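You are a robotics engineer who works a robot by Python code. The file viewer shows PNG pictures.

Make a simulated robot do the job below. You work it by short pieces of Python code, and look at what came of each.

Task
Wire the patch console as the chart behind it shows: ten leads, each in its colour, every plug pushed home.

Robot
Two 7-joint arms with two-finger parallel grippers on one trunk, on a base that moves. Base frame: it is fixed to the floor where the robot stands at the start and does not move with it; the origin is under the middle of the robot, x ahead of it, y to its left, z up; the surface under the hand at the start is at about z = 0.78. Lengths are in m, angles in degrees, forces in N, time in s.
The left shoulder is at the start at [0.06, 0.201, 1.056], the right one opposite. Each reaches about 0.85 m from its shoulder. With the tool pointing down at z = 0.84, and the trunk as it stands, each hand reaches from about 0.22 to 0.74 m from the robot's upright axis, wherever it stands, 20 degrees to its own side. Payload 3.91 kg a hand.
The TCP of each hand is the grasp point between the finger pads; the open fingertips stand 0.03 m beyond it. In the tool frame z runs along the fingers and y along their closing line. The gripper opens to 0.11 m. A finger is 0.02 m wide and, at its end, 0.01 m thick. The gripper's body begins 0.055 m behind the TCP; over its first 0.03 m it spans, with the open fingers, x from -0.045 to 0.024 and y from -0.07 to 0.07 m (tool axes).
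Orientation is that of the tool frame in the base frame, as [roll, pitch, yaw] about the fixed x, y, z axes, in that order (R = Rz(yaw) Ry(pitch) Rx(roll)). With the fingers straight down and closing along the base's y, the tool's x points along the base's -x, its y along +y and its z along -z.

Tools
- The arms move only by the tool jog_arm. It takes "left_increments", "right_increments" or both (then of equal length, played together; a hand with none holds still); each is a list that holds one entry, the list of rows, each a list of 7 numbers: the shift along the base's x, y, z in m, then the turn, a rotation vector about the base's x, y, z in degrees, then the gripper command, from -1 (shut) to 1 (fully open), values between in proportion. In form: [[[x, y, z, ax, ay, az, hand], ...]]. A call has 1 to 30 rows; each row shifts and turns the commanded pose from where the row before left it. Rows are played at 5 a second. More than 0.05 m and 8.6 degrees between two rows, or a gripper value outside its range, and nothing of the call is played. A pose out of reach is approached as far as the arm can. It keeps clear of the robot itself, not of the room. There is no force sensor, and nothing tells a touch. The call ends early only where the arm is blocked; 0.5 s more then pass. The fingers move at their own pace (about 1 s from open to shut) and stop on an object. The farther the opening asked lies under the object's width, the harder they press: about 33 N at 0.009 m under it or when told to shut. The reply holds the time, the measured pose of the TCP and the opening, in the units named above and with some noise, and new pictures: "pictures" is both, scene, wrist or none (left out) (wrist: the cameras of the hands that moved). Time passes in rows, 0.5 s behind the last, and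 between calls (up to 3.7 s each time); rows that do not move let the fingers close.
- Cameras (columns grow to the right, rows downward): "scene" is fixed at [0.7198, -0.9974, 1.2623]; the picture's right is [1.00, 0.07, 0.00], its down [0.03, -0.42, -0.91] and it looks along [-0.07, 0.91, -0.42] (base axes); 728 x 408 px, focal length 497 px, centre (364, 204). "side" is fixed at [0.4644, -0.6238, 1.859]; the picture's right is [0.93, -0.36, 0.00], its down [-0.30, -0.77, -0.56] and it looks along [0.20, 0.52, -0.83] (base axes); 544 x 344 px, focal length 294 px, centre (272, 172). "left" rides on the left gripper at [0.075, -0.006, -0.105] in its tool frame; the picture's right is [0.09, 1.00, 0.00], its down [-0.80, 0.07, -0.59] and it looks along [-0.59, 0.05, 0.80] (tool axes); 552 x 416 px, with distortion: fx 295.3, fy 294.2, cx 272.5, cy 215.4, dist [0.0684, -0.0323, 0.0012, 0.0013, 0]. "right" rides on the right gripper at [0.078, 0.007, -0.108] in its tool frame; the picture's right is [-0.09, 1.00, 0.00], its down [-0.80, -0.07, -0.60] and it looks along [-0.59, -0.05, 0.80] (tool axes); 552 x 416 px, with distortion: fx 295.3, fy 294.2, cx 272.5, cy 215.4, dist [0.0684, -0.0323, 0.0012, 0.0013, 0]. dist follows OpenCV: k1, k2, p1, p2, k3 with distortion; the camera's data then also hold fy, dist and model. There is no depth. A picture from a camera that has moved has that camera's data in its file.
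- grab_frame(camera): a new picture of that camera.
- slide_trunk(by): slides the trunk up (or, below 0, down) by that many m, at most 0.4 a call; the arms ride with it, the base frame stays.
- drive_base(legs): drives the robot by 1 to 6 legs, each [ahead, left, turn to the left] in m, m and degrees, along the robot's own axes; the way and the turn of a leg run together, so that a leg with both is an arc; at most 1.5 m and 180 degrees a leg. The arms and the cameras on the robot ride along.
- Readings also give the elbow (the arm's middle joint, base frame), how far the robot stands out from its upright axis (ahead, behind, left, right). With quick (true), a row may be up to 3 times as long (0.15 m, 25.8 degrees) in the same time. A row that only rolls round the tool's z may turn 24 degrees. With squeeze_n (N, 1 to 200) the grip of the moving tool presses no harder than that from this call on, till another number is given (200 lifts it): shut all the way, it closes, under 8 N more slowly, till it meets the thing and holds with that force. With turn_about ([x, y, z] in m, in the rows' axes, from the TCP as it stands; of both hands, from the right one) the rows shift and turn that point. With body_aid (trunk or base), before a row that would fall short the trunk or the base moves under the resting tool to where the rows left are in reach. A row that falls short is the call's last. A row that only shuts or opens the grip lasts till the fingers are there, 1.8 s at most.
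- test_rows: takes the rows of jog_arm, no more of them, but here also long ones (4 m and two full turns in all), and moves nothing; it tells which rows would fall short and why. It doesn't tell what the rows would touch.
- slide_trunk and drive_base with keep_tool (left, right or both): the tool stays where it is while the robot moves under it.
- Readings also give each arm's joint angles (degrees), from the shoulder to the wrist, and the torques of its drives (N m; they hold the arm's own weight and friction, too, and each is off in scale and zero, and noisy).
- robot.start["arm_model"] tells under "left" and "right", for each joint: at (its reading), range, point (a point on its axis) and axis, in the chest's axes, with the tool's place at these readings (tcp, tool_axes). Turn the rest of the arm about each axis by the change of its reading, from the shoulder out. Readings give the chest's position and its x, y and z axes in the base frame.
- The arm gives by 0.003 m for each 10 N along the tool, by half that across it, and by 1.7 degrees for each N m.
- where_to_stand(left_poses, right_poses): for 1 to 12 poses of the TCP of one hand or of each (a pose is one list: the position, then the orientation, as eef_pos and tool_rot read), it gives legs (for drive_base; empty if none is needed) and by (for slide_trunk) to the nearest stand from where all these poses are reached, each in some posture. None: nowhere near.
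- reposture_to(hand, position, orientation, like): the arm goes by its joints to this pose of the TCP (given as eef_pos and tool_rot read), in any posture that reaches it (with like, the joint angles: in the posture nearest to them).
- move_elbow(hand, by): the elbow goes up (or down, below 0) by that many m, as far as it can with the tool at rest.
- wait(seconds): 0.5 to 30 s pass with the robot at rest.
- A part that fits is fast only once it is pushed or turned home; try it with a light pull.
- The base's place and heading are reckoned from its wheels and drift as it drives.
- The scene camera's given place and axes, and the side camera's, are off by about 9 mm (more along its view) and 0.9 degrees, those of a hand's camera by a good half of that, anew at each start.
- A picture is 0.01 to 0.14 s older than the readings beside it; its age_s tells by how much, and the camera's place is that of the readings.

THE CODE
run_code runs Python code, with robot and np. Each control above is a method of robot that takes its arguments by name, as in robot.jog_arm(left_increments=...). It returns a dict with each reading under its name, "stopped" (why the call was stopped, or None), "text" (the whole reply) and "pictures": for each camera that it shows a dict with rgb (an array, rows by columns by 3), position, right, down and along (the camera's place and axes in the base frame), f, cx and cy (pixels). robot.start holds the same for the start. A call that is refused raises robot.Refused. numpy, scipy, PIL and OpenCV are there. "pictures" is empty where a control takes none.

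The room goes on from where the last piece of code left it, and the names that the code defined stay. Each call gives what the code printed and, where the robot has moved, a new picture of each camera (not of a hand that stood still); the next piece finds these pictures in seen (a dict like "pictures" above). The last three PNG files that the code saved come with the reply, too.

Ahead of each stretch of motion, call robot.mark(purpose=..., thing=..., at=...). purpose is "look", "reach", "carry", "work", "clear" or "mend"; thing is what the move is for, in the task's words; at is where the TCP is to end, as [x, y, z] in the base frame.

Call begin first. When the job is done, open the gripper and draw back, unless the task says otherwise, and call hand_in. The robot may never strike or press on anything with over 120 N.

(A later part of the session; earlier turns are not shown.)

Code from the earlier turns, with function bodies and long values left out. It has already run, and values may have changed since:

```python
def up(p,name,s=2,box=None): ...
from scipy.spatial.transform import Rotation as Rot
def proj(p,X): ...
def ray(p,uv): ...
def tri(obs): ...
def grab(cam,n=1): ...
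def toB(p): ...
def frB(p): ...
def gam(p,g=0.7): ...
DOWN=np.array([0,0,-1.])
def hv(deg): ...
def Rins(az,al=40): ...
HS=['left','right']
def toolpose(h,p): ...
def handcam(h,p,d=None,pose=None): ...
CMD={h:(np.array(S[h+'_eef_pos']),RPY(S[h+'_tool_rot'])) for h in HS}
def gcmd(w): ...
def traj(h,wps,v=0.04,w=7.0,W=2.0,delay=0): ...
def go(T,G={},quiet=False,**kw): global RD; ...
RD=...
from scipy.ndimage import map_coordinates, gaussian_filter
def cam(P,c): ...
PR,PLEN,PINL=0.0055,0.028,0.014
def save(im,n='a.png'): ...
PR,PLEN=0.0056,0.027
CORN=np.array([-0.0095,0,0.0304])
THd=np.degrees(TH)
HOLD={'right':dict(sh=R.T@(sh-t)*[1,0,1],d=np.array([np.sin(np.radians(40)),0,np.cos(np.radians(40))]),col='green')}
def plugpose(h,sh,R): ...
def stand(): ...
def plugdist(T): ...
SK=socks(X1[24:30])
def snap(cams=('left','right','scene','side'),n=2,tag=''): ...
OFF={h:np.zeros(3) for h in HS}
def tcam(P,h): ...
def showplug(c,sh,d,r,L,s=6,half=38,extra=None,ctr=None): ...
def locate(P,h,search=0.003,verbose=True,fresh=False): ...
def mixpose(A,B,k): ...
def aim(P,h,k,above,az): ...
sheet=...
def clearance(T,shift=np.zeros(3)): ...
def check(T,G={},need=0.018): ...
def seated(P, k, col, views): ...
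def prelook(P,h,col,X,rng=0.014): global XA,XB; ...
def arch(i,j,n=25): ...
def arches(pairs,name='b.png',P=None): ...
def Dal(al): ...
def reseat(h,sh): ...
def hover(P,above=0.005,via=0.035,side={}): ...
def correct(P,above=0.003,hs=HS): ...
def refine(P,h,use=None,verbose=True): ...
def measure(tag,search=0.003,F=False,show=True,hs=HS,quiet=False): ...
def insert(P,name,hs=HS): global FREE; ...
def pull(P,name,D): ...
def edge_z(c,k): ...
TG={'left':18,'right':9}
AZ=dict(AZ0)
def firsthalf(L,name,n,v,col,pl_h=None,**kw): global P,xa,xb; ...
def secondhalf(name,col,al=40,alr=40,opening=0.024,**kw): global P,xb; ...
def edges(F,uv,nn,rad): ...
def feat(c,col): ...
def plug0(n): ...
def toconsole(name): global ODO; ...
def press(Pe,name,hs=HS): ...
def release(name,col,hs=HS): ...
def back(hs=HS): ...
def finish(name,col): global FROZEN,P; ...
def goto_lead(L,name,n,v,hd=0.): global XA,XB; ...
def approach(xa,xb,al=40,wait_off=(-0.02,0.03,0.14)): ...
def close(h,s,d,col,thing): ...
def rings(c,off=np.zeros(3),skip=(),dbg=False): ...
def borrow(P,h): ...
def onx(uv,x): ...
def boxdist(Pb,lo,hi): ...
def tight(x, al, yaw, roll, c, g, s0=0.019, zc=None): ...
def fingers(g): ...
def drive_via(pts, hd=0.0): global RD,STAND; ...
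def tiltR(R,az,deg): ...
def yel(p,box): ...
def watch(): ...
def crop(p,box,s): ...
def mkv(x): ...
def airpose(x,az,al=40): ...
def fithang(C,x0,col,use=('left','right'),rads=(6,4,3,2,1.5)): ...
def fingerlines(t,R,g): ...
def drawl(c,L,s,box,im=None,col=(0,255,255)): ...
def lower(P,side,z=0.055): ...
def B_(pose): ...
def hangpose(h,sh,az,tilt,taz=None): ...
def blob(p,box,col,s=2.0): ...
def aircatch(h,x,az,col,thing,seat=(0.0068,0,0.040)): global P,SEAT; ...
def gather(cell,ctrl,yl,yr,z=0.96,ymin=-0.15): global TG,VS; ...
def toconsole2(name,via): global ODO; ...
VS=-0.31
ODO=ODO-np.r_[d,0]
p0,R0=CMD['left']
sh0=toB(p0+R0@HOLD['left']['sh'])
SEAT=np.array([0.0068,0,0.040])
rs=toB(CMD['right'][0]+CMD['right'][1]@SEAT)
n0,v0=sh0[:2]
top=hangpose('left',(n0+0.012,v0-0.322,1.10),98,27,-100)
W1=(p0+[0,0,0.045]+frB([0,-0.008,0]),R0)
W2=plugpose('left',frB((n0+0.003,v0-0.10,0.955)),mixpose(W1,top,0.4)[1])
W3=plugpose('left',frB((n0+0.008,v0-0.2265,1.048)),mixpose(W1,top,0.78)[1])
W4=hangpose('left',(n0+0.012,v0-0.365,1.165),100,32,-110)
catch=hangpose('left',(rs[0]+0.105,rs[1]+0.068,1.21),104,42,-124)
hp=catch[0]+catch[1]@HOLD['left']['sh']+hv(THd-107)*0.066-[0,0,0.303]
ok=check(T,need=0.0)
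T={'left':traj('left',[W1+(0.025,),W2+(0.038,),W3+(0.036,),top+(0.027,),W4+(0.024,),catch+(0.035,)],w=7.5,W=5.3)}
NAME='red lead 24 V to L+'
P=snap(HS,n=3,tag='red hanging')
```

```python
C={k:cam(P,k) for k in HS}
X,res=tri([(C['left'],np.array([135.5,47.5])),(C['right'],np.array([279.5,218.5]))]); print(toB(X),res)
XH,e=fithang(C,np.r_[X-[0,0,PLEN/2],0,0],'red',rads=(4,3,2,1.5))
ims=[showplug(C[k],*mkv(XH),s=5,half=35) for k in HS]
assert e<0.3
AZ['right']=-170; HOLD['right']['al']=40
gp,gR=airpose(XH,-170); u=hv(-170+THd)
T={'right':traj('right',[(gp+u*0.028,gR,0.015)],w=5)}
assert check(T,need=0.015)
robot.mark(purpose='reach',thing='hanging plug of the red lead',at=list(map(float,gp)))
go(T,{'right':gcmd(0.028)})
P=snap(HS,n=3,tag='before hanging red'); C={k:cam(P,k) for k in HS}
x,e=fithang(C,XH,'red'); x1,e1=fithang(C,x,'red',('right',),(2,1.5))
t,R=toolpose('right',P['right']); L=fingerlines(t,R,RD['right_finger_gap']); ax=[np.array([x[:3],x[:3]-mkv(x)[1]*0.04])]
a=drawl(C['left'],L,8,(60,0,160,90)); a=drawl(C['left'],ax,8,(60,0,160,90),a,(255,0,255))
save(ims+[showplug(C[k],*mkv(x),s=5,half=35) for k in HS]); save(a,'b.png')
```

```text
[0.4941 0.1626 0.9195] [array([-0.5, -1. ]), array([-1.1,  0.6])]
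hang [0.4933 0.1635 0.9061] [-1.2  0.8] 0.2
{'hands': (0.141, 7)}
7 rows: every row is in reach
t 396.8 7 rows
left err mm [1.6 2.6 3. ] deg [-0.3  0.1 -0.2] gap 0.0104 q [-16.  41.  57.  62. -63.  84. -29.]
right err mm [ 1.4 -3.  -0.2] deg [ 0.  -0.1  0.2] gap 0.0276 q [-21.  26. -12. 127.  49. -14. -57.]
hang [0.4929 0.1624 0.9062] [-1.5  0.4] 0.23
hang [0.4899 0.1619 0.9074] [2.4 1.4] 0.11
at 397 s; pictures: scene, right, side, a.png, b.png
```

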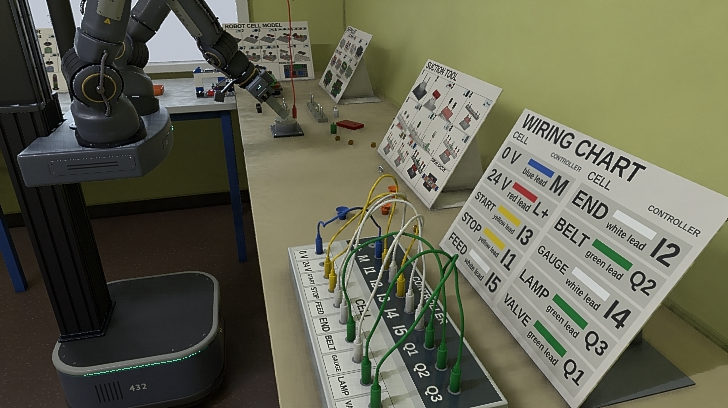

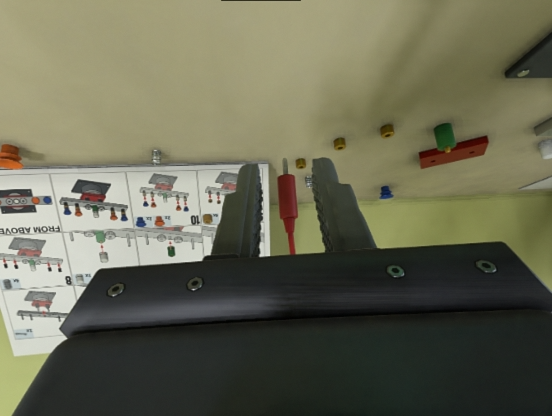

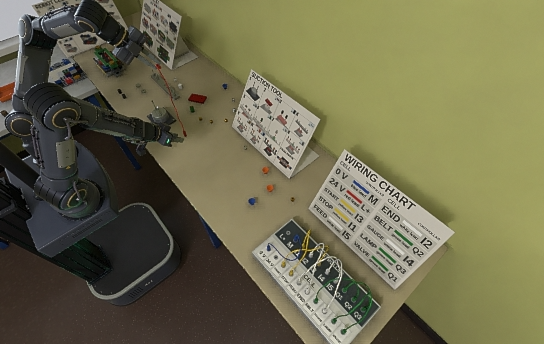

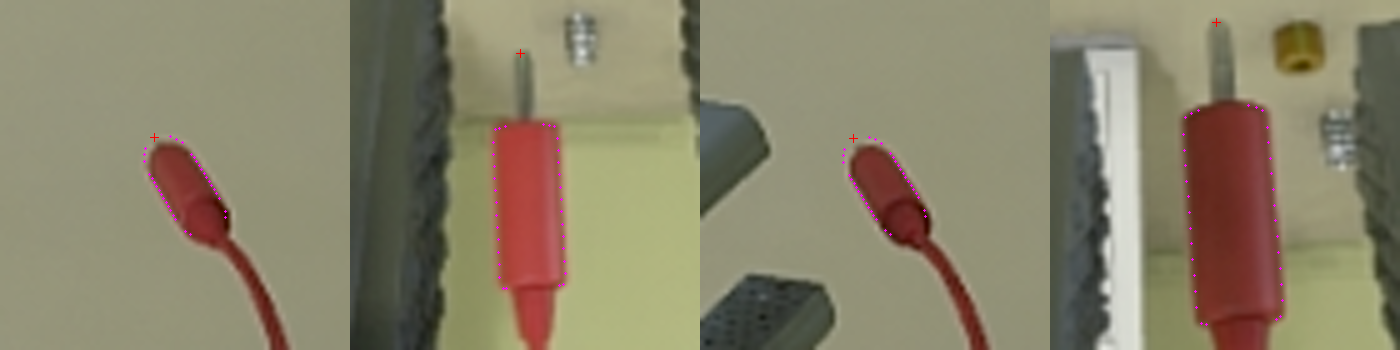

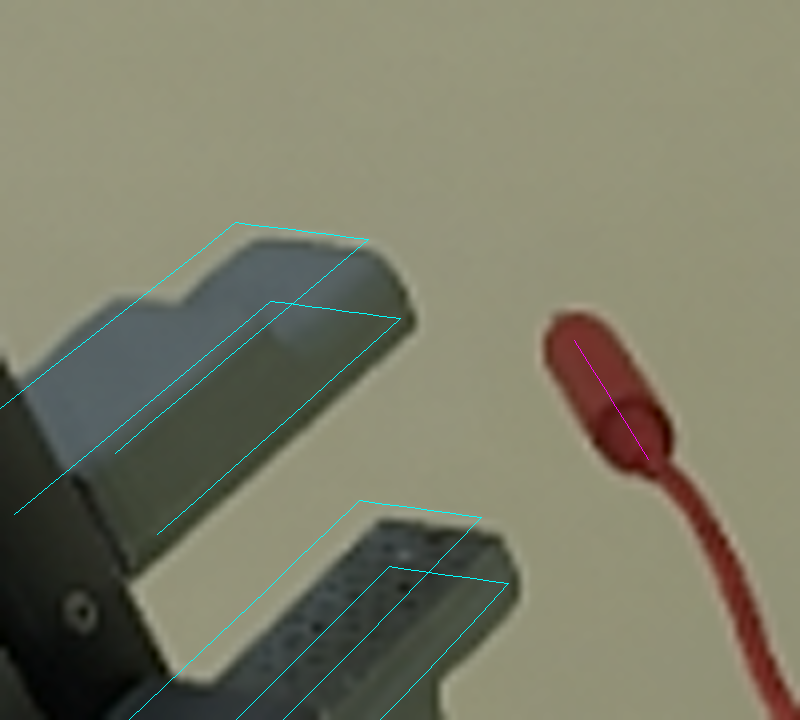

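```python
def shifted(c,dx,dy):
    c=dict(c); c['cx']=c['cx']+dx; c['cy']=c['cy']+dy; return c
PX=(2.3,1.9)
C['left']=shifted(cam(P,'left'),*PX)
x2,e2=fithang(C,x,'red',rads=(3,2,1.5))
a=drawl(C['left'],L,8,(60,0,160,90)); save(a,'b.png')
```

```text
hang [0.4918 0.1623 0.9064] [-1.3  0.8] 0.13
at 397 s; pictures: b.png
```

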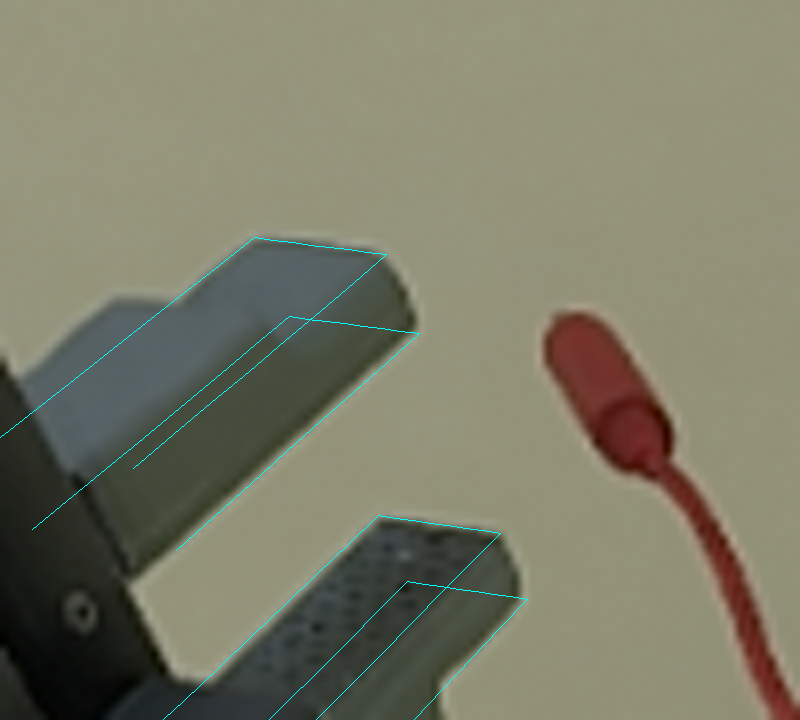

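```python
def aircatch(h,x,az,col,thing,seat=(0.0068,0,0.040),px=(0,0)):
    global SEAT,P
    SEAT=np.array(seat); sh,dd,_,_=mkv(x); R_=Rins(az+THd,40); gR=Rot.from_rotvec(np.cross(DOWN,dd)*0.9).as_matrix()@R_; gp=sh-gR@SEAT
    t,R=toolpose(h,P[h]); tgt=CMD[h][0]+(gp-t); Rt=gR@R.T@CMD[h][1]; g=HS[1-HS.index(h)]
    robot.mark(purpose='reach',thing=thing,at=list(map(float,tgt)))
    go({h:traj(h,[(tgt,Rt,0.012)])},{h:gcmd(0.024)},quiet=True)
    P=snap(HS,n=3,tag='at '+thing); C={k:cam(P,k) for k in HS}; C[g]=shifted(C[g],*px)
    x,e=fithang(C,x,col,rads=(4,3,2,1.5)); x1,e1=fithang(C,x,col,(h,),(2,1.5))
    t,R=toolpose(h,P[h]); d=Dal(40); u_=np.array([d[2],0,-d[0]])
    for y in (x1,x):
        s=R.T@(y[:3]-t); print('ahead %.1f above %.1f side %.1f'%((s-CORN)@d*1e3,(s-CORN)@u_*1e3,s[1]*1e3),R.T@mkv(y)[1])
    ims=[showplug(C[k],*mkv(x),s=5) for k in HS]; m=proj(C[g],[x[:3]])[0].round().astype(int)
    box=(max(m[0]-50,0),max(m[1]-35,0),max(m[0]-50,0)+76,max(m[1]-35,0)+76); ims.append(drawl(C[g],fingerlines(t,R,0.024),5,box))
    ok=0.0042<(s-CORN)@u_<0.0085 and 0.0155<(s-CORN)@d<0.0205 and abs(s[1])<0.004 and e<0.3
    if ok: ims.append(close(h,s,d,col,thing)); HOLD[h]['al']=40
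    save(ims); return ok,x
ok,XH=aircatch('right',0.7*x2+0.3*x1,-170,'red','hanging plug of the red lead',px=PX); print(ok,HOLD['right'])
```

```text
hang [0.4927 0.1607 0.9063] [-0.9  0.7] 0.2
hang [0.4918 0.1606 0.9068] [-0.4  1.1] 0.08
ahead 18.8 above 6.3 side -0.5 [0.6418 0.009  0.7668]
ahead 19.2 above 5.4 side -0.6 [0.6496 0.0037 0.7603]
gap 0.01
right seat mm [ 7.5  0.  41.6] change [ 0.5  0.  -0.1] tilt [ 0.1 -0.1] pts [34] rms 0.12
True {'sh': array([0.0075, 0.    , 0.0416]), 'd': array([0.6436, 0.0013, 0.7654]), 'col': 'red', 'sh0': array([ 0.007 , -0.    ,  0.0416]), 'd0': array([0.6428, 0.    , 0.766 ]), 'al': 40}
at 399 s; pictures: scene, right, side, a.png
```

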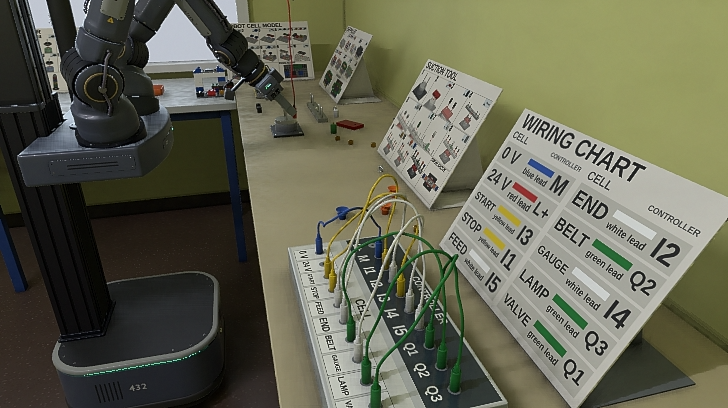

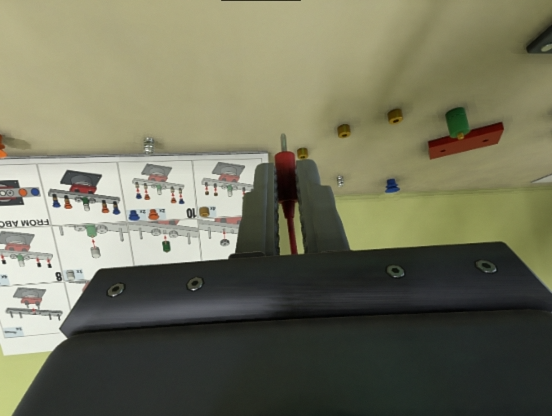

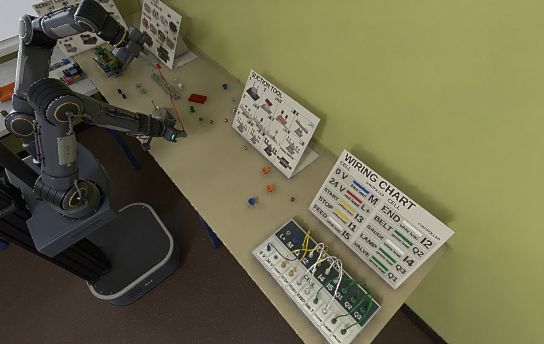

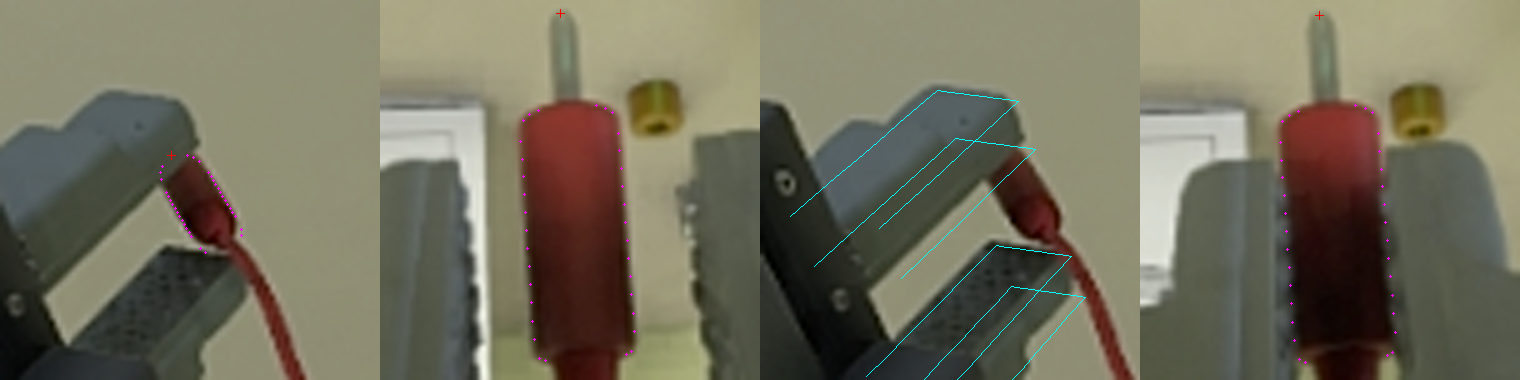

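```python
T=gather(1,0,-0.055,-0.135,z=0.965); assert check(T); plugdist(T); print(VS)
robot.mark(purpose='carry',thing=NAME,at=list(map(float,T['left'][-1][0])))
go(T)
P=snap(n=3,tag='red gathered'); save([crop(P['side'],(130,50,230,150),7),crop(P['scene'],(240,10,380,150),5)],'b.png')
```

```text
{'hands': (0.1, 10)}
12 rows: every row is in reach
cable span [0.29 0.29 0.27 0.24 0.21 0.19 0.16 0.15 0.14 0.13 0.13 0.13 0.13]
-0.3294537728261021
t 402.8 12 rows
left err mm [-1.5  1.   1. ] deg [ 0.1 -0.1 -0.2] gap 0.0104 q [ 19.  70.  68.  68. -44.  62. -52.]
right err mm [ 1.4 -0.8  0.6] deg [ 0.   0.  -0.1] gap 0.01 q [-70.  31. -67. 126.  74.   9. -72.]
at 403 s; pictures: scene, right, left, side, b.png
```

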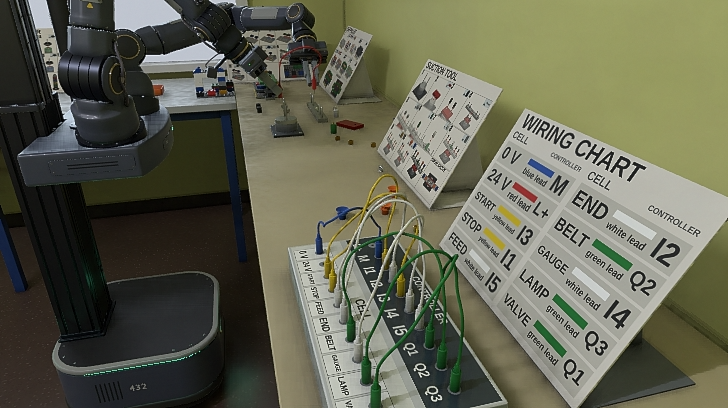

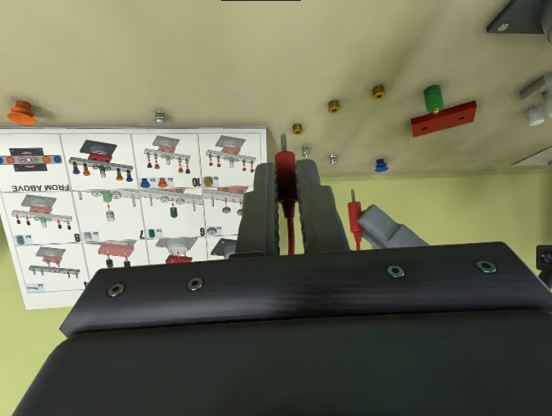

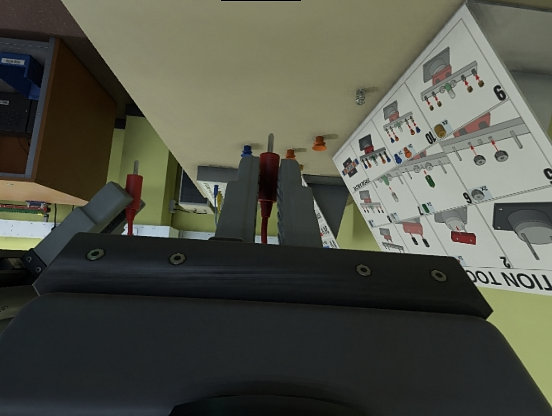

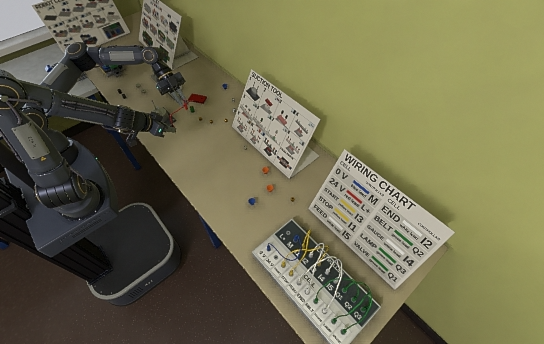

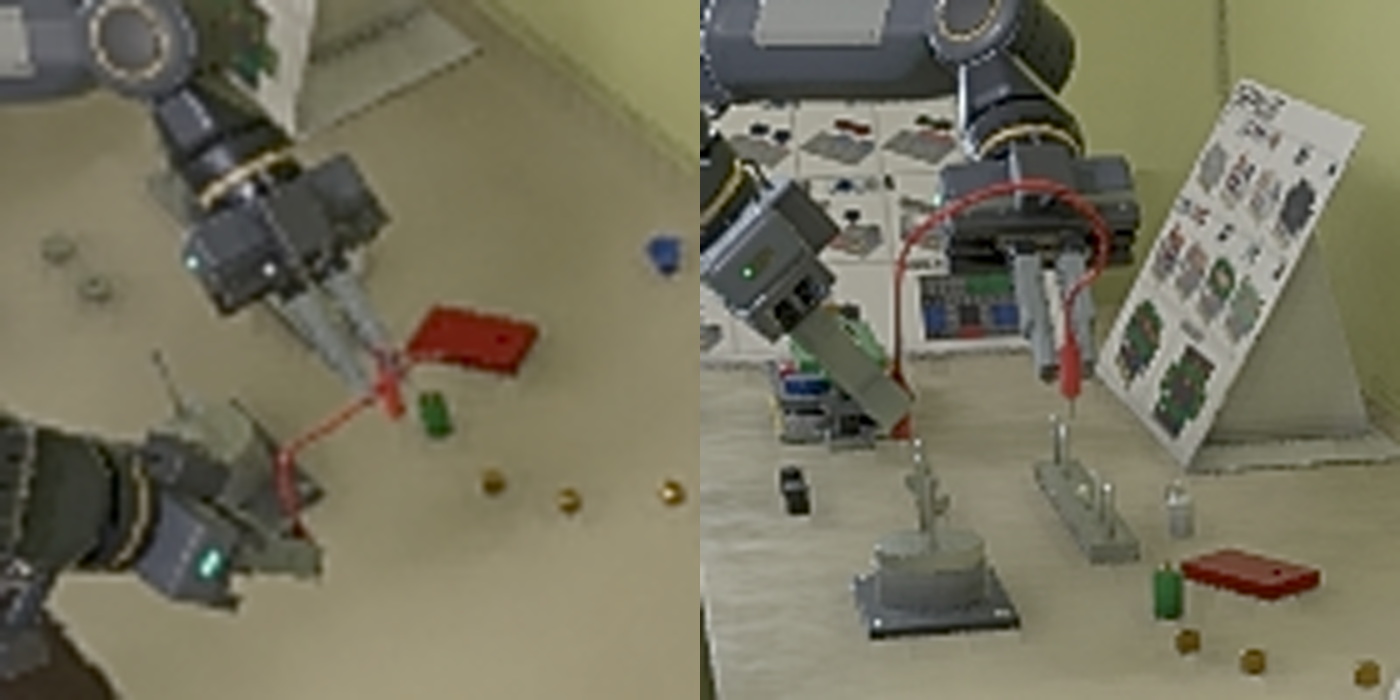

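```python
VS=-0.325
P=toconsole2(NAME,[])
save([crop(P['side'],(245,170,345,300),6),crop(P['scene'],(285,70,465,330),3)],'b.png'); sheet(P,s=4)
```

```text
legs [[-0.01, -0.613, 0.0]] stopped None at [-0.0406 -0.3179  0.    ] -0.27
left err mm [-3.2  8.4  2.3] deg [ 0.1 -0.1 -0.1] gap 0.0104 q [ 19.  70.  68.  68. -44.  62. -52.]
right err mm [-0.5  7.7  0.4] deg [ 0.  -0.1 -0.1] gap 0.01 q [-71.  31. -67. 126.  74.   9. -72.]
left [1, 10, 0, 2, 11] rms px 0.07 shift mm [-0.2 -6.9  1.3] deg [ 0.08  0.05 -0.46] sd [0.7 0.5 0.5]
right [10, 12, 13, 14, 15, 16] rms px 0.05 shift mm [ 1.1 -4.6 -1.3] deg [ 0.02  0.05 -0.57] sd [0.8 0.8 0.7]
left seat mm [ 5.5  0.  40.7] change [-0.5  0.   0.6] tilt [0.4 0.2] pts [34, 10] rms 0.14
right seat mm [ 7.6  0.  41.6] change [0.6 0.  0. ] tilt [ 1.4 -0.1] pts [25, 34] rms 0.11
left tip [ -1.1  73.6 126.4]
right tip [-12.1  32.6 125.3]
at 406 s; pictures: scene, right, left, side, b.png, a.png
```

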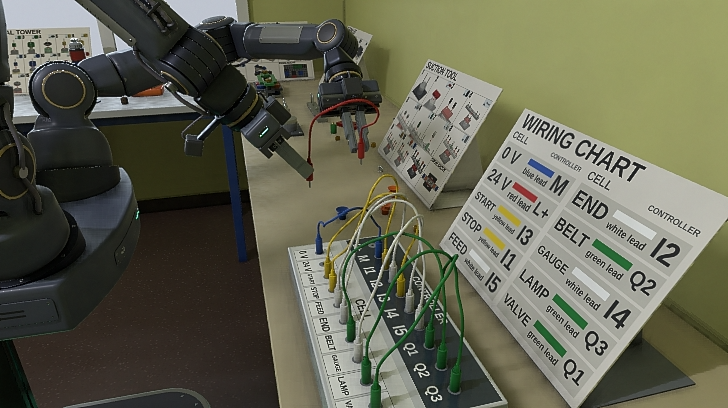

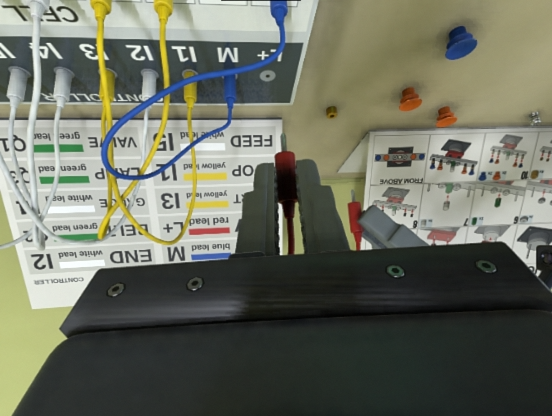

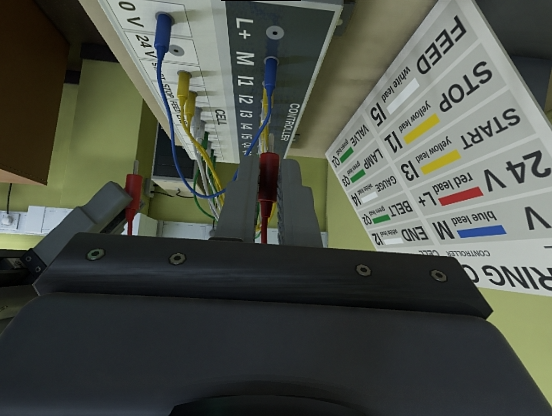

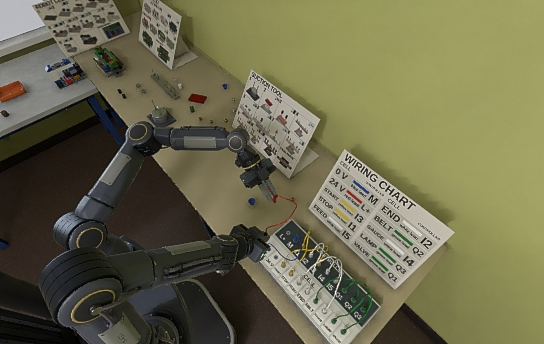

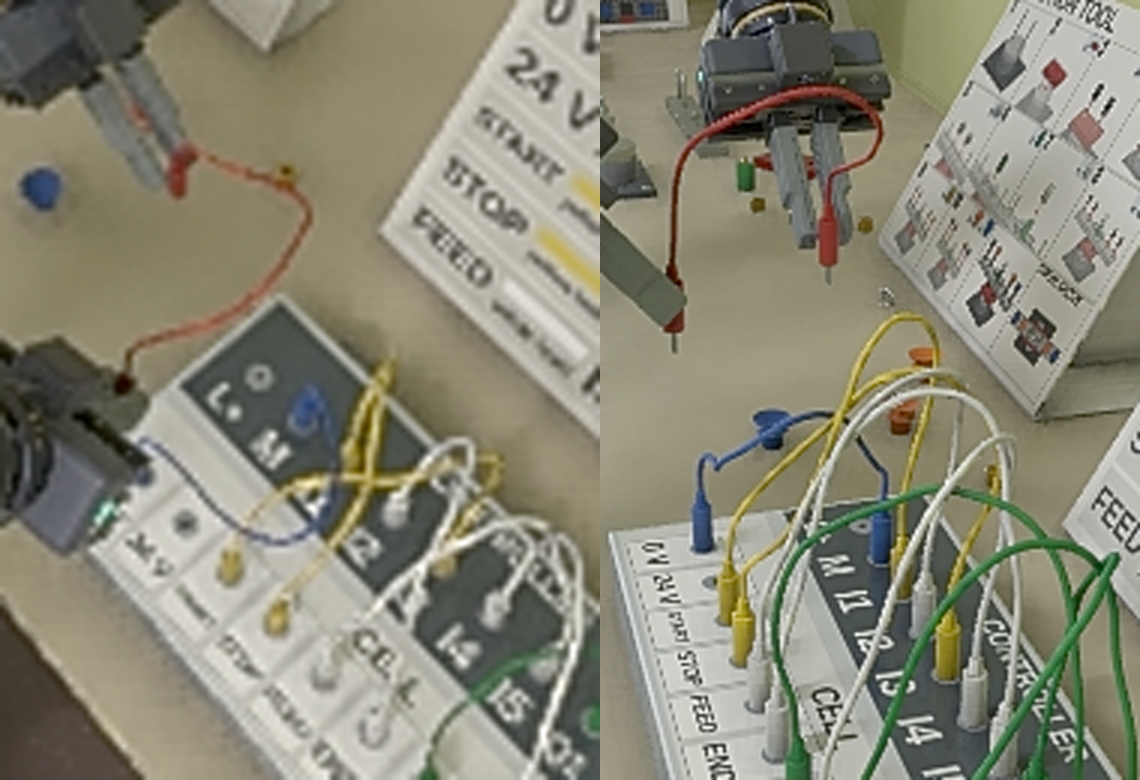

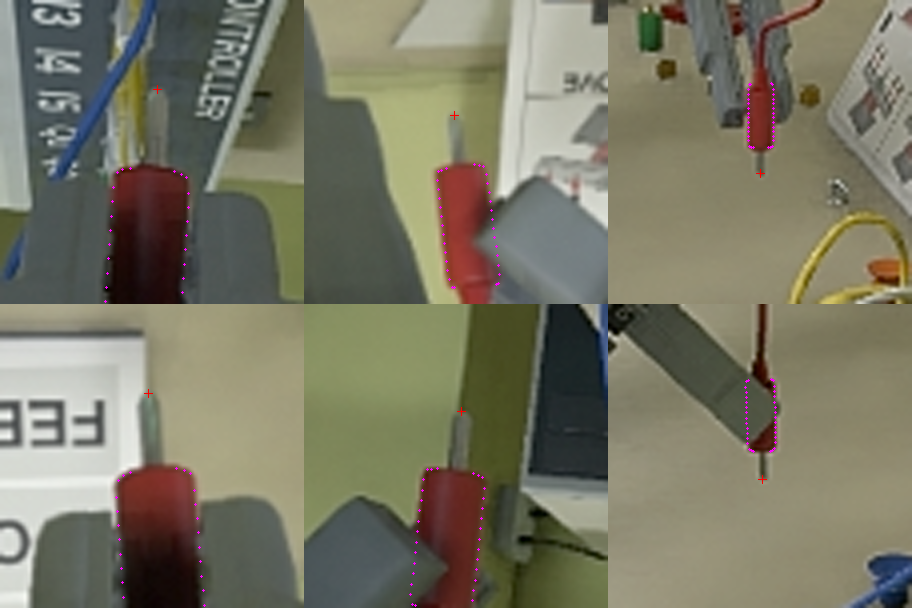

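```python
cr,cl,cs=tcam(P,'right'),tcam(P,'left'),cam(P,'scene')
Fr,Fl,Fs=[gaussian_filter(feat(c,'blue').astype(float),0.8) for c in (cr,cl,cs)]
def samp(F,uv): return map_coordinates(F,[uv[:,1],uv[:,0]],order=1,mode='nearest')
for x_,y_ in [(275,52),(262,63),(245,69),(225,73),(200,77),(180,84),(160,94),(140,107),(120,126)]:
    yy=np.arange(y_-5,y_+6); y_=yy[Fr[yy,x_].argmax()]; d=ray(cr,np.array([x_,y_],float)); d=d/np.linalg.norm(d)
    Xs=cr['position']+np.arange(0.15,0.26,0.0005)[:,None]*d; Xs=Xs[toB(Xs)[:,0]<0.51]
    sc=samp(Fl,proj(cl,Xs))/Fl.max()+samp(Fs,proj(cs,Xs))/Fs.max(); print((x_,y_),(toB(Xs[sc.argmax()]-SK[1])*1e3).round(0),round(sc.max(),2))
```

```text
(275, np.int64(55)) [ 2. 34. 60.] 0.84
(262, np.int64(63)) [ 2. 25. 66.] 0.89
(245, np.int64(68)) [ 2. 13. 70.] 0.95
(225, np.int64(73)) [ 2.  0. 74.] 0.97
(200, np.int64(77)) [ -0. -16.  79.] 0.78
(180, np.int64(84)) [ -2. -27.  86.] 0.9
(160, np.int64(95)) [ -3. -39.  94.] 0.99
(140, np.int64(108)) [ -2. -51. 102.] 0.92
(120, np.int64(123)) [  1. -63. 110.] 0.83
at 406 s; pictures: none, as the robot has not moved
```

```python
AZ['right']=-184
def at(h,z,s,az=None):
    p,R=aim(P,h,TG[h],z,AZ[h] if az is None else az); return (p+frB(s),R)
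Tr=traj('right',[at('right',0.095,(-0.03,0.012,0),-174)+(0.022,),at('right',0.05,(-0.03,0.001,0),-180)+(0.022,),at('right',0.014,(-0.024,0,0))+(0.018,),at('right',0.009,(-0.006,0,0))+(0.011,),at('right',0.0065,(0,0,0))+(0.006,)],w=5)
Tl=traj('left',[at('left',0.06,(0,0.045,0))+(0.019,),at('left',0.022,(0,0.01,0))+(0.014,),at('left',0.006,(0,0,0))+(0.008,)])
T={'left':Tl,'right':Tr}
ok=check(T,need=0.005); plugdist(T); print(len(Tl),len(Tr))
print([toB(p+R@(HOLD['right']['sh']+HOLD['right']['d']*PINL)+OFF['right']-SK[1]).round(3).tolist() for p,R in Tr])
assert ok
robot.mark(purpose='carry',thing=NAME,at=list(map(float,Tl[-1][0])))
go(T)
P=measure('red hover',0.005)
save([crop(P['scene'],(285,130,465,350),4)],'b.png')
```

```text
{'hands': (0.07, 12), 'r-arches': (0.014, 11)}
12 rows: every row is in reach
cable span [0.13 0.14 0.14 0.15 0.15 0.15 0.15 0.14 0.13 0.11 0.11 0.11 0.11]
13 12
[[-0.012, 0.031, 0.125], [-0.014, 0.029, 0.121], [-0.021, 0.021, 0.109], [-0.028, 0.012, 0.092], [-0.03, 0.005, 0.072], [-0.029, 0.001, 0.052], [-0.027, -0.001, 0.033], [-0.023, -0.001, 0.019], [-0.015, -0.001, 0.011], [-0.006, -0.001, 0.009], [-0.001, -0.001, 0.007], [0.0, -0.001, 0.006]]
t 409.3 12 rows
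left err mm [0.3 1.9 0.4] deg [ 0.1 -0.2  0. ] gap 0.0104 q [ 14.  83.  61.  66. -50.  48. -52.]
right err mm [2.1 0.4 0.8] deg [ 0.   0.2 -0. ] gap 0.01 q [-18.  38. -12. 128.  35. -30. -31.]
left [1, 10, 0, 11] rms px 0.08 shift mm [-1.5 -5.2  1.5] deg [ 0.08 -0.02 -0.48] sd [0.2 0.2 0.2]
right [1, 10, 0, 2, 3, 4, 5] rms px 0.06 shift mm [ 0.4 -4.8 -0.8] deg [-0.1  -0.   -0.88] sd [0.2 0.1 0.1]
left seat mm [ 5.4  0.1 40.8] change [-0.2  0.   0.1] tilt [-0.2  0.1] pts [34, 5] rms 0.14
    red hove left 4 rings, tip err [-1.1  0.7  6.5] tilt deg [ 0.1 -0.2]
right seat mm [ 8.   0.  41.4] change [ 0.4 -0.  -0.2] tilt [ 0.4 -0.1] pts [24, 34] rms 0.13
    red hove right 7 rings, tip err [ 0.  -0.9  7. ] tilt deg [-0.5  0.1]
at 409 s; pictures: scene, right, left, side, a.png, b.png
```

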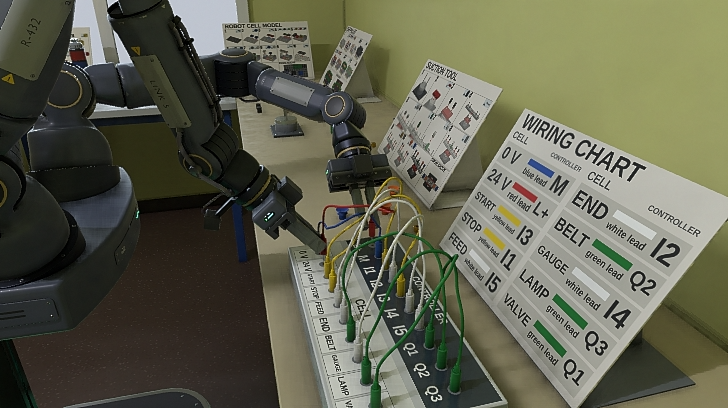

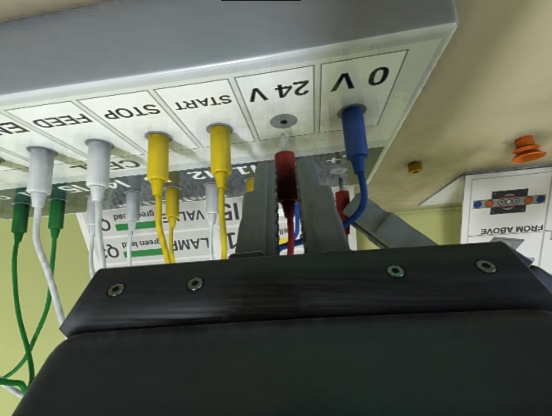

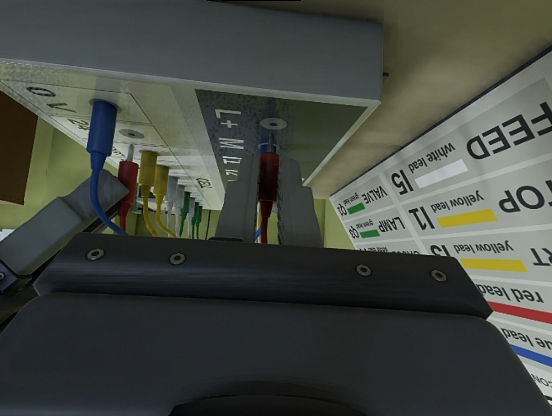

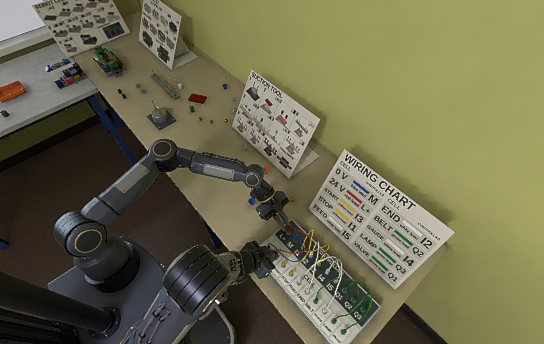

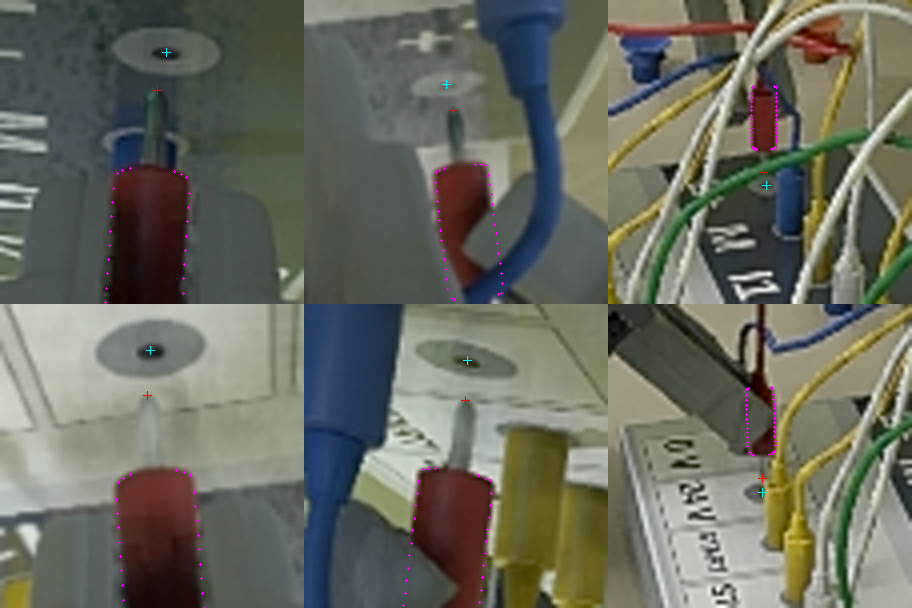

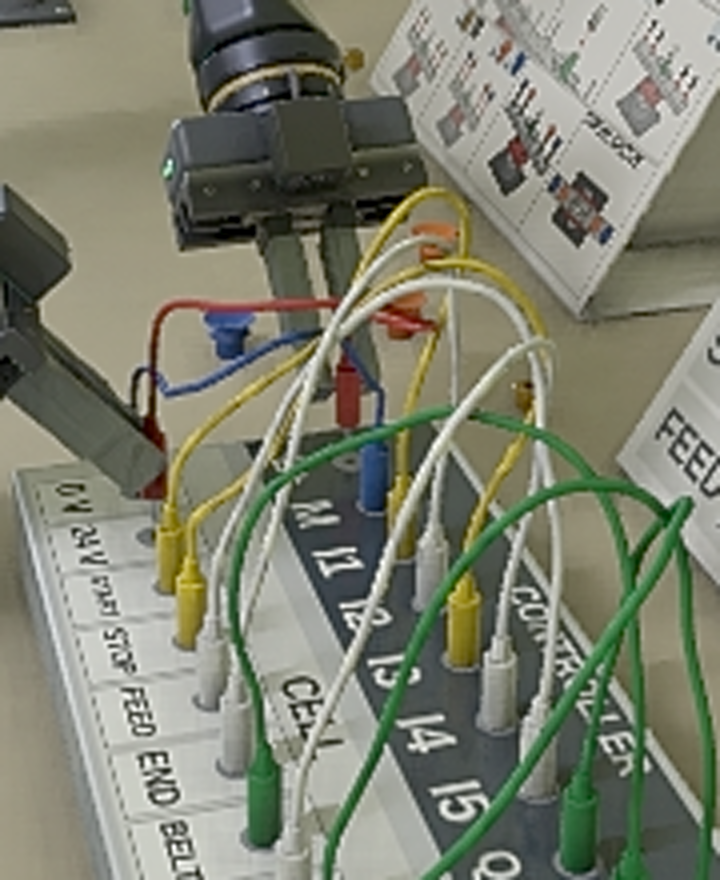

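```python
P=insert(P,NAME)
```

```text
entered  left 2 rings, tip err [-0.1  0.1 -4.2] tilt deg [ 0.  -0.4] F [ 0.5 -0.  -2.6]
    entered  right 6 rings, tip err [-0.3  0.3 -4.8] tilt deg [-0.7  0. ] F [ 2.7  2.1 -3.7]
    home red left 1 rings, tip err [ -0.3  -0.7 -13.6] tilt deg [ 0.2 -1.3] F [  0.7   1.3 -16.2]
    home red right 5 rings, tip err [ -0.2   0.3 -13.8] tilt deg [ 0.  -0.1] F [  0.5   2.8 -15.8]
    pull red left 2 rings, tip err [ -0.1   0.  -13.5] tilt deg [-0.3  0.2] F [1.2 0.5 3.7]
    pull red right 5 rings, tip err [ -0.3   0.3 -13.8] tilt deg [-1.  0.] F [-4.5  2.2  6. ]
at 413 s; pictures: scene, right, left, side, a.png
```

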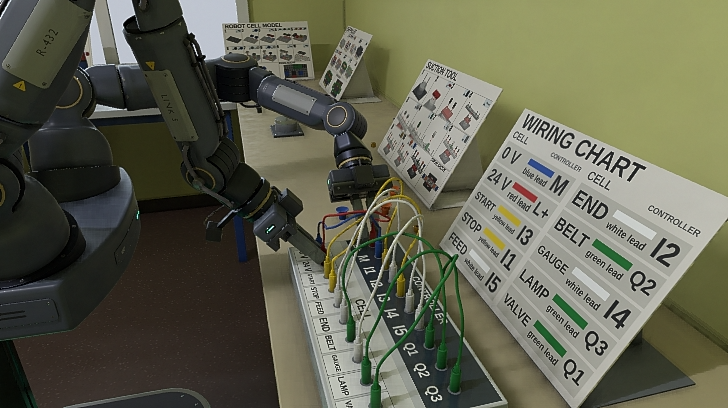

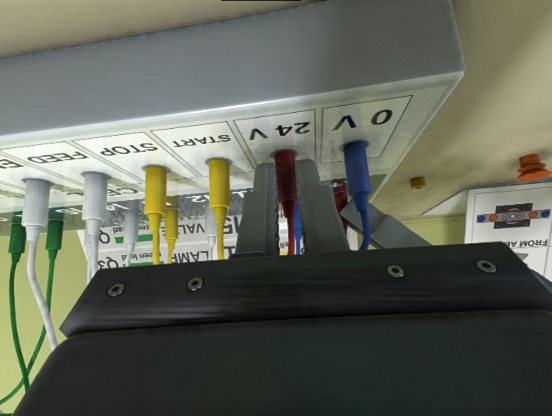

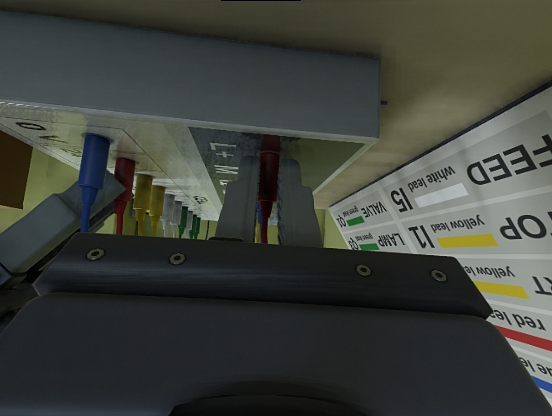

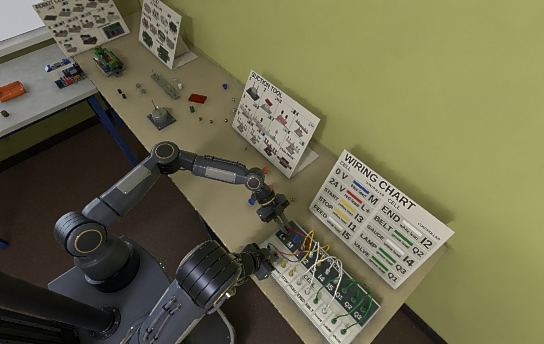

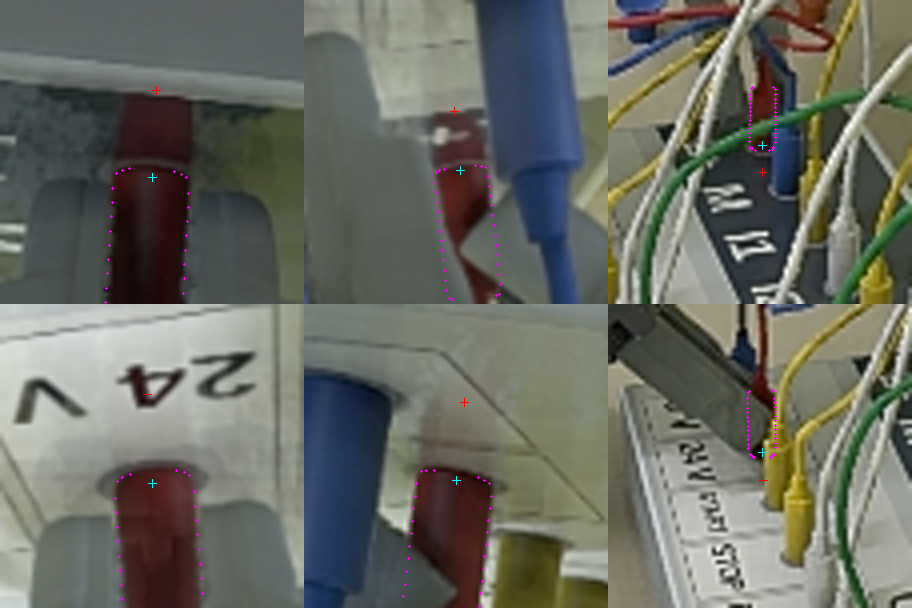

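```python
finish(NAME,'red'); print(toB(stand()[0]),{h:toB(CMD[h][0]) for h in HS})
P=snap(n=10,tag='all in'); up(gam(P['right']),'c.png',3,(0,0,400,280))
```

```text
relaxed F [array([ 1.6, -0.3, -1.1]), array([-3.6,  1.7, -0.9])]
seated gap mm [np.float64(0.7), np.float64(0.3)]
t 417.5 8 rows
left err mm [-3.2  2.7 -0.8] deg [-0.1  0.1 -0.2] gap 0.0264 q [ 29.  72.  67.  74. -44.  58. -59.]
right err mm [ 2.9 -0.7 -1.7] deg [-0.  -0.3 -0.1] gap 0.026 q [-28.  21. -13. 142.  52. -31. -43.]
left no sockets
after [[np.float64(0.6), np.float64(0.4)], [np.float64(1.1), np.float64(0.3)]]
[-0.0395 -0.3119  0.    ] {'left': array([ 0.5474, -0.2801,  0.9347]), 'right': array([ 0.3603, -0.4689,  0.9408])}
at 418 s; pictures: scene, right, left, side, b.png, c.png
```

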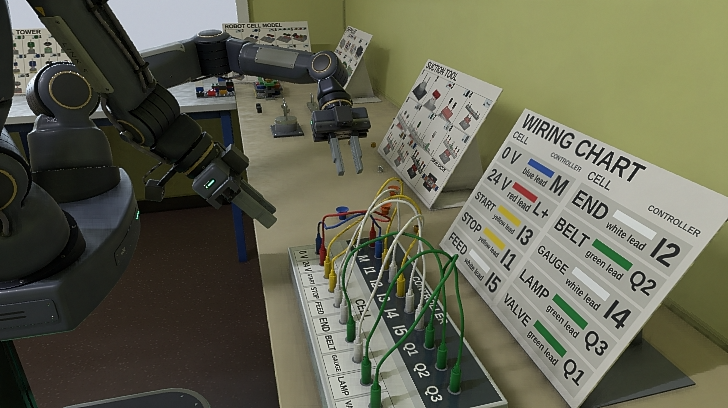

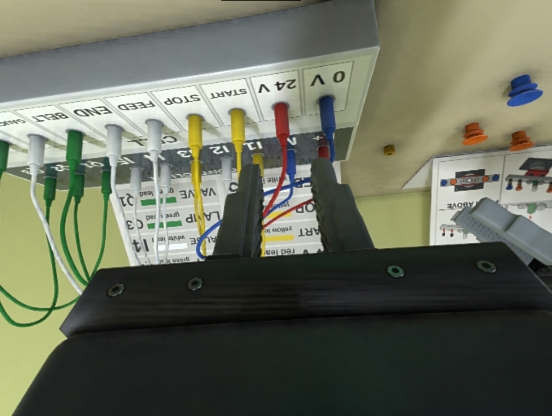

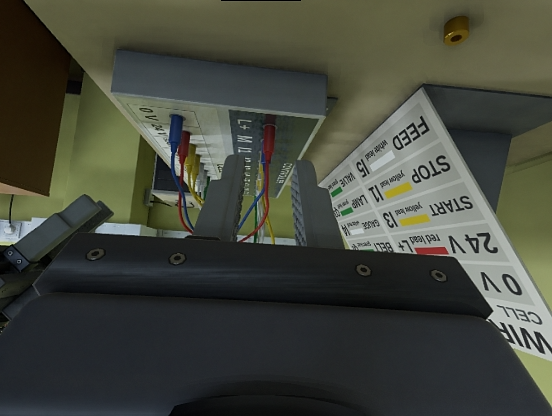

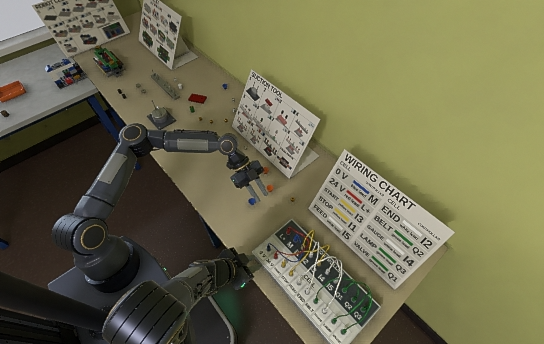

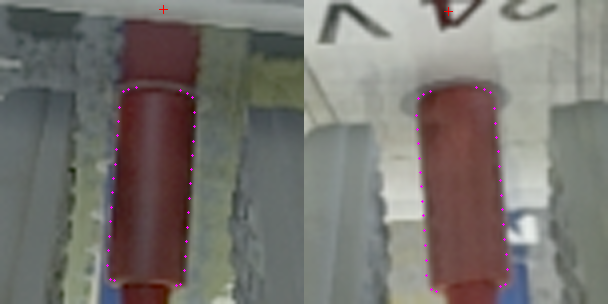

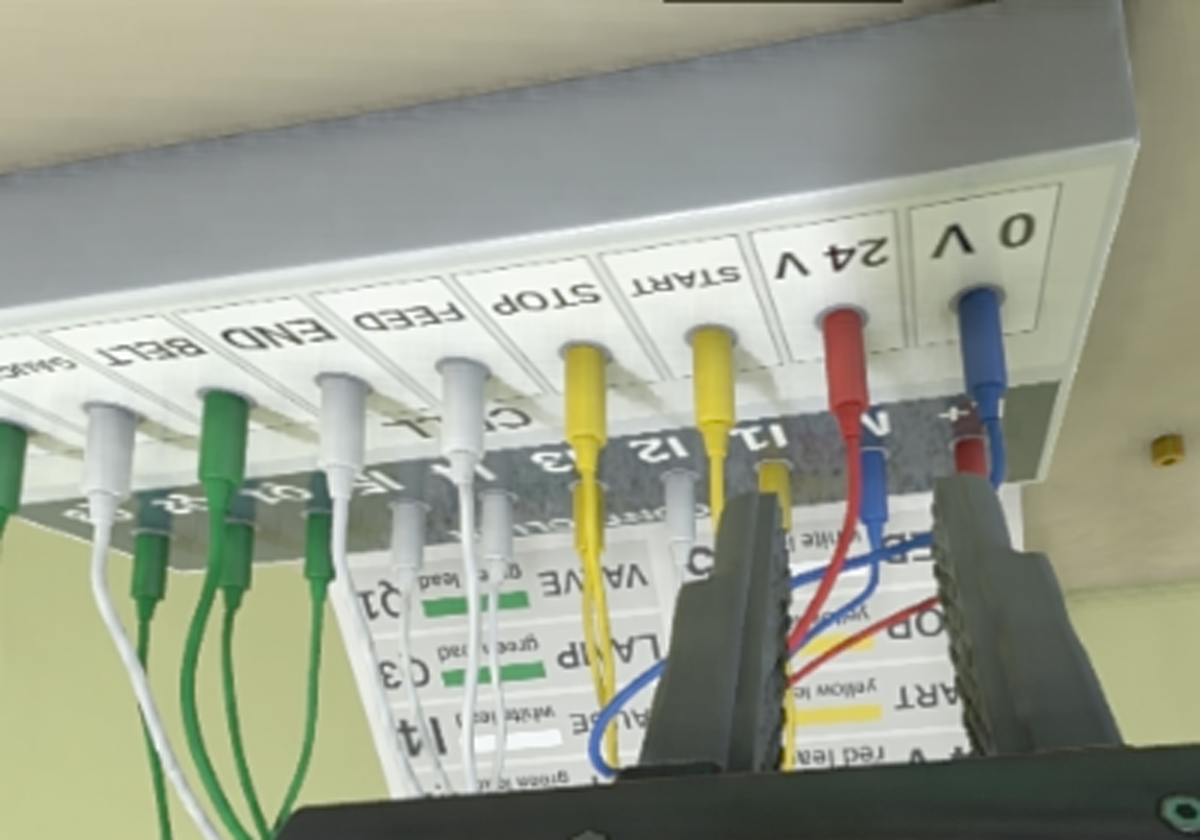

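```python
NM='0V 24V START STOP FEED END BELT GAUGE LAMP VALVE L+ M I1 I2 I3 I4 I5 Q1 Q2 Q3'.split()
COL=['blue','red','yellow','yellow','any','any','green','any','green','green','red','blue','yellow','any','yellow','any','any','green','green','green']
P=snap(n=12,tag='final'); locate(P,'right',0.004)
cr,cs=tcam(P,'right'),cam(P,'scene'); ims=[]; ims2=[]
for k in range(20):
    uv=proj(cr,[SK[k]+[0,0,0.013]])[0]; r_=seated(P,k,COL[k],[cr]) if 15<uv[0]<540 else None
    print(NM[k],'right cam',r_,'scene',seated(P,k,COL[k],[cs]))
    ims.append(showplug(gam(cr,0.9),SK[k],DOWN,PR,PLEN,s=3,half=26)); ims2.append(showplug(gam(cs,0.9),SK[k],DOWN,PR,PLEN,s=3,half=26))
save(np.vstack([np.hstack(ims[:10]),np.hstack(ims[10:]),np.hstack(ims2[:10]),np.hstack(ims2[10:])]),'a.png')
up(gam(P['scene']),'b.png',3,(270,100,700,408))
```

```text
right [0, 1, 2, 3, 4, 5] rms px 0.06 shift mm [ 0.7 -2.7 -1.2] deg [-0.14  0.01 -0.67] sd [0.3 0.4 0.3]
0V right cam 0.3 scene 2.3
24V right cam 0.4 scene -0.1
START right cam 0.3 scene -1.4
STOP right cam 0.1 scene -0.9
FEED right cam -1.3 scene 0.4
END right cam -1.3 scene -0.8
BELT right cam 0.4 scene -0.0
GAUGE right cam -1.0 scene -1.3
LAMP right cam None scene 0.6
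VALVE right cam None scene -1.6
L+ right cam 1.1 scene 0.3
M right cam 1.0 scene 0.8
I1 right cam 0.6 scene 0.2
I2 right cam -1.4 scene 0.4
I3 right cam 0.4 scene -0.1
I4 right cam 0.6 scene 0.2
I5 right cam 0.6 scene -2.7
Q1 right cam 0.0 scene 0.6
Q2 right cam 0.5 scene 0.6
Q3 right cam 1.2 scene 0.6
at 418 s; pictures: a.png, b.png
```

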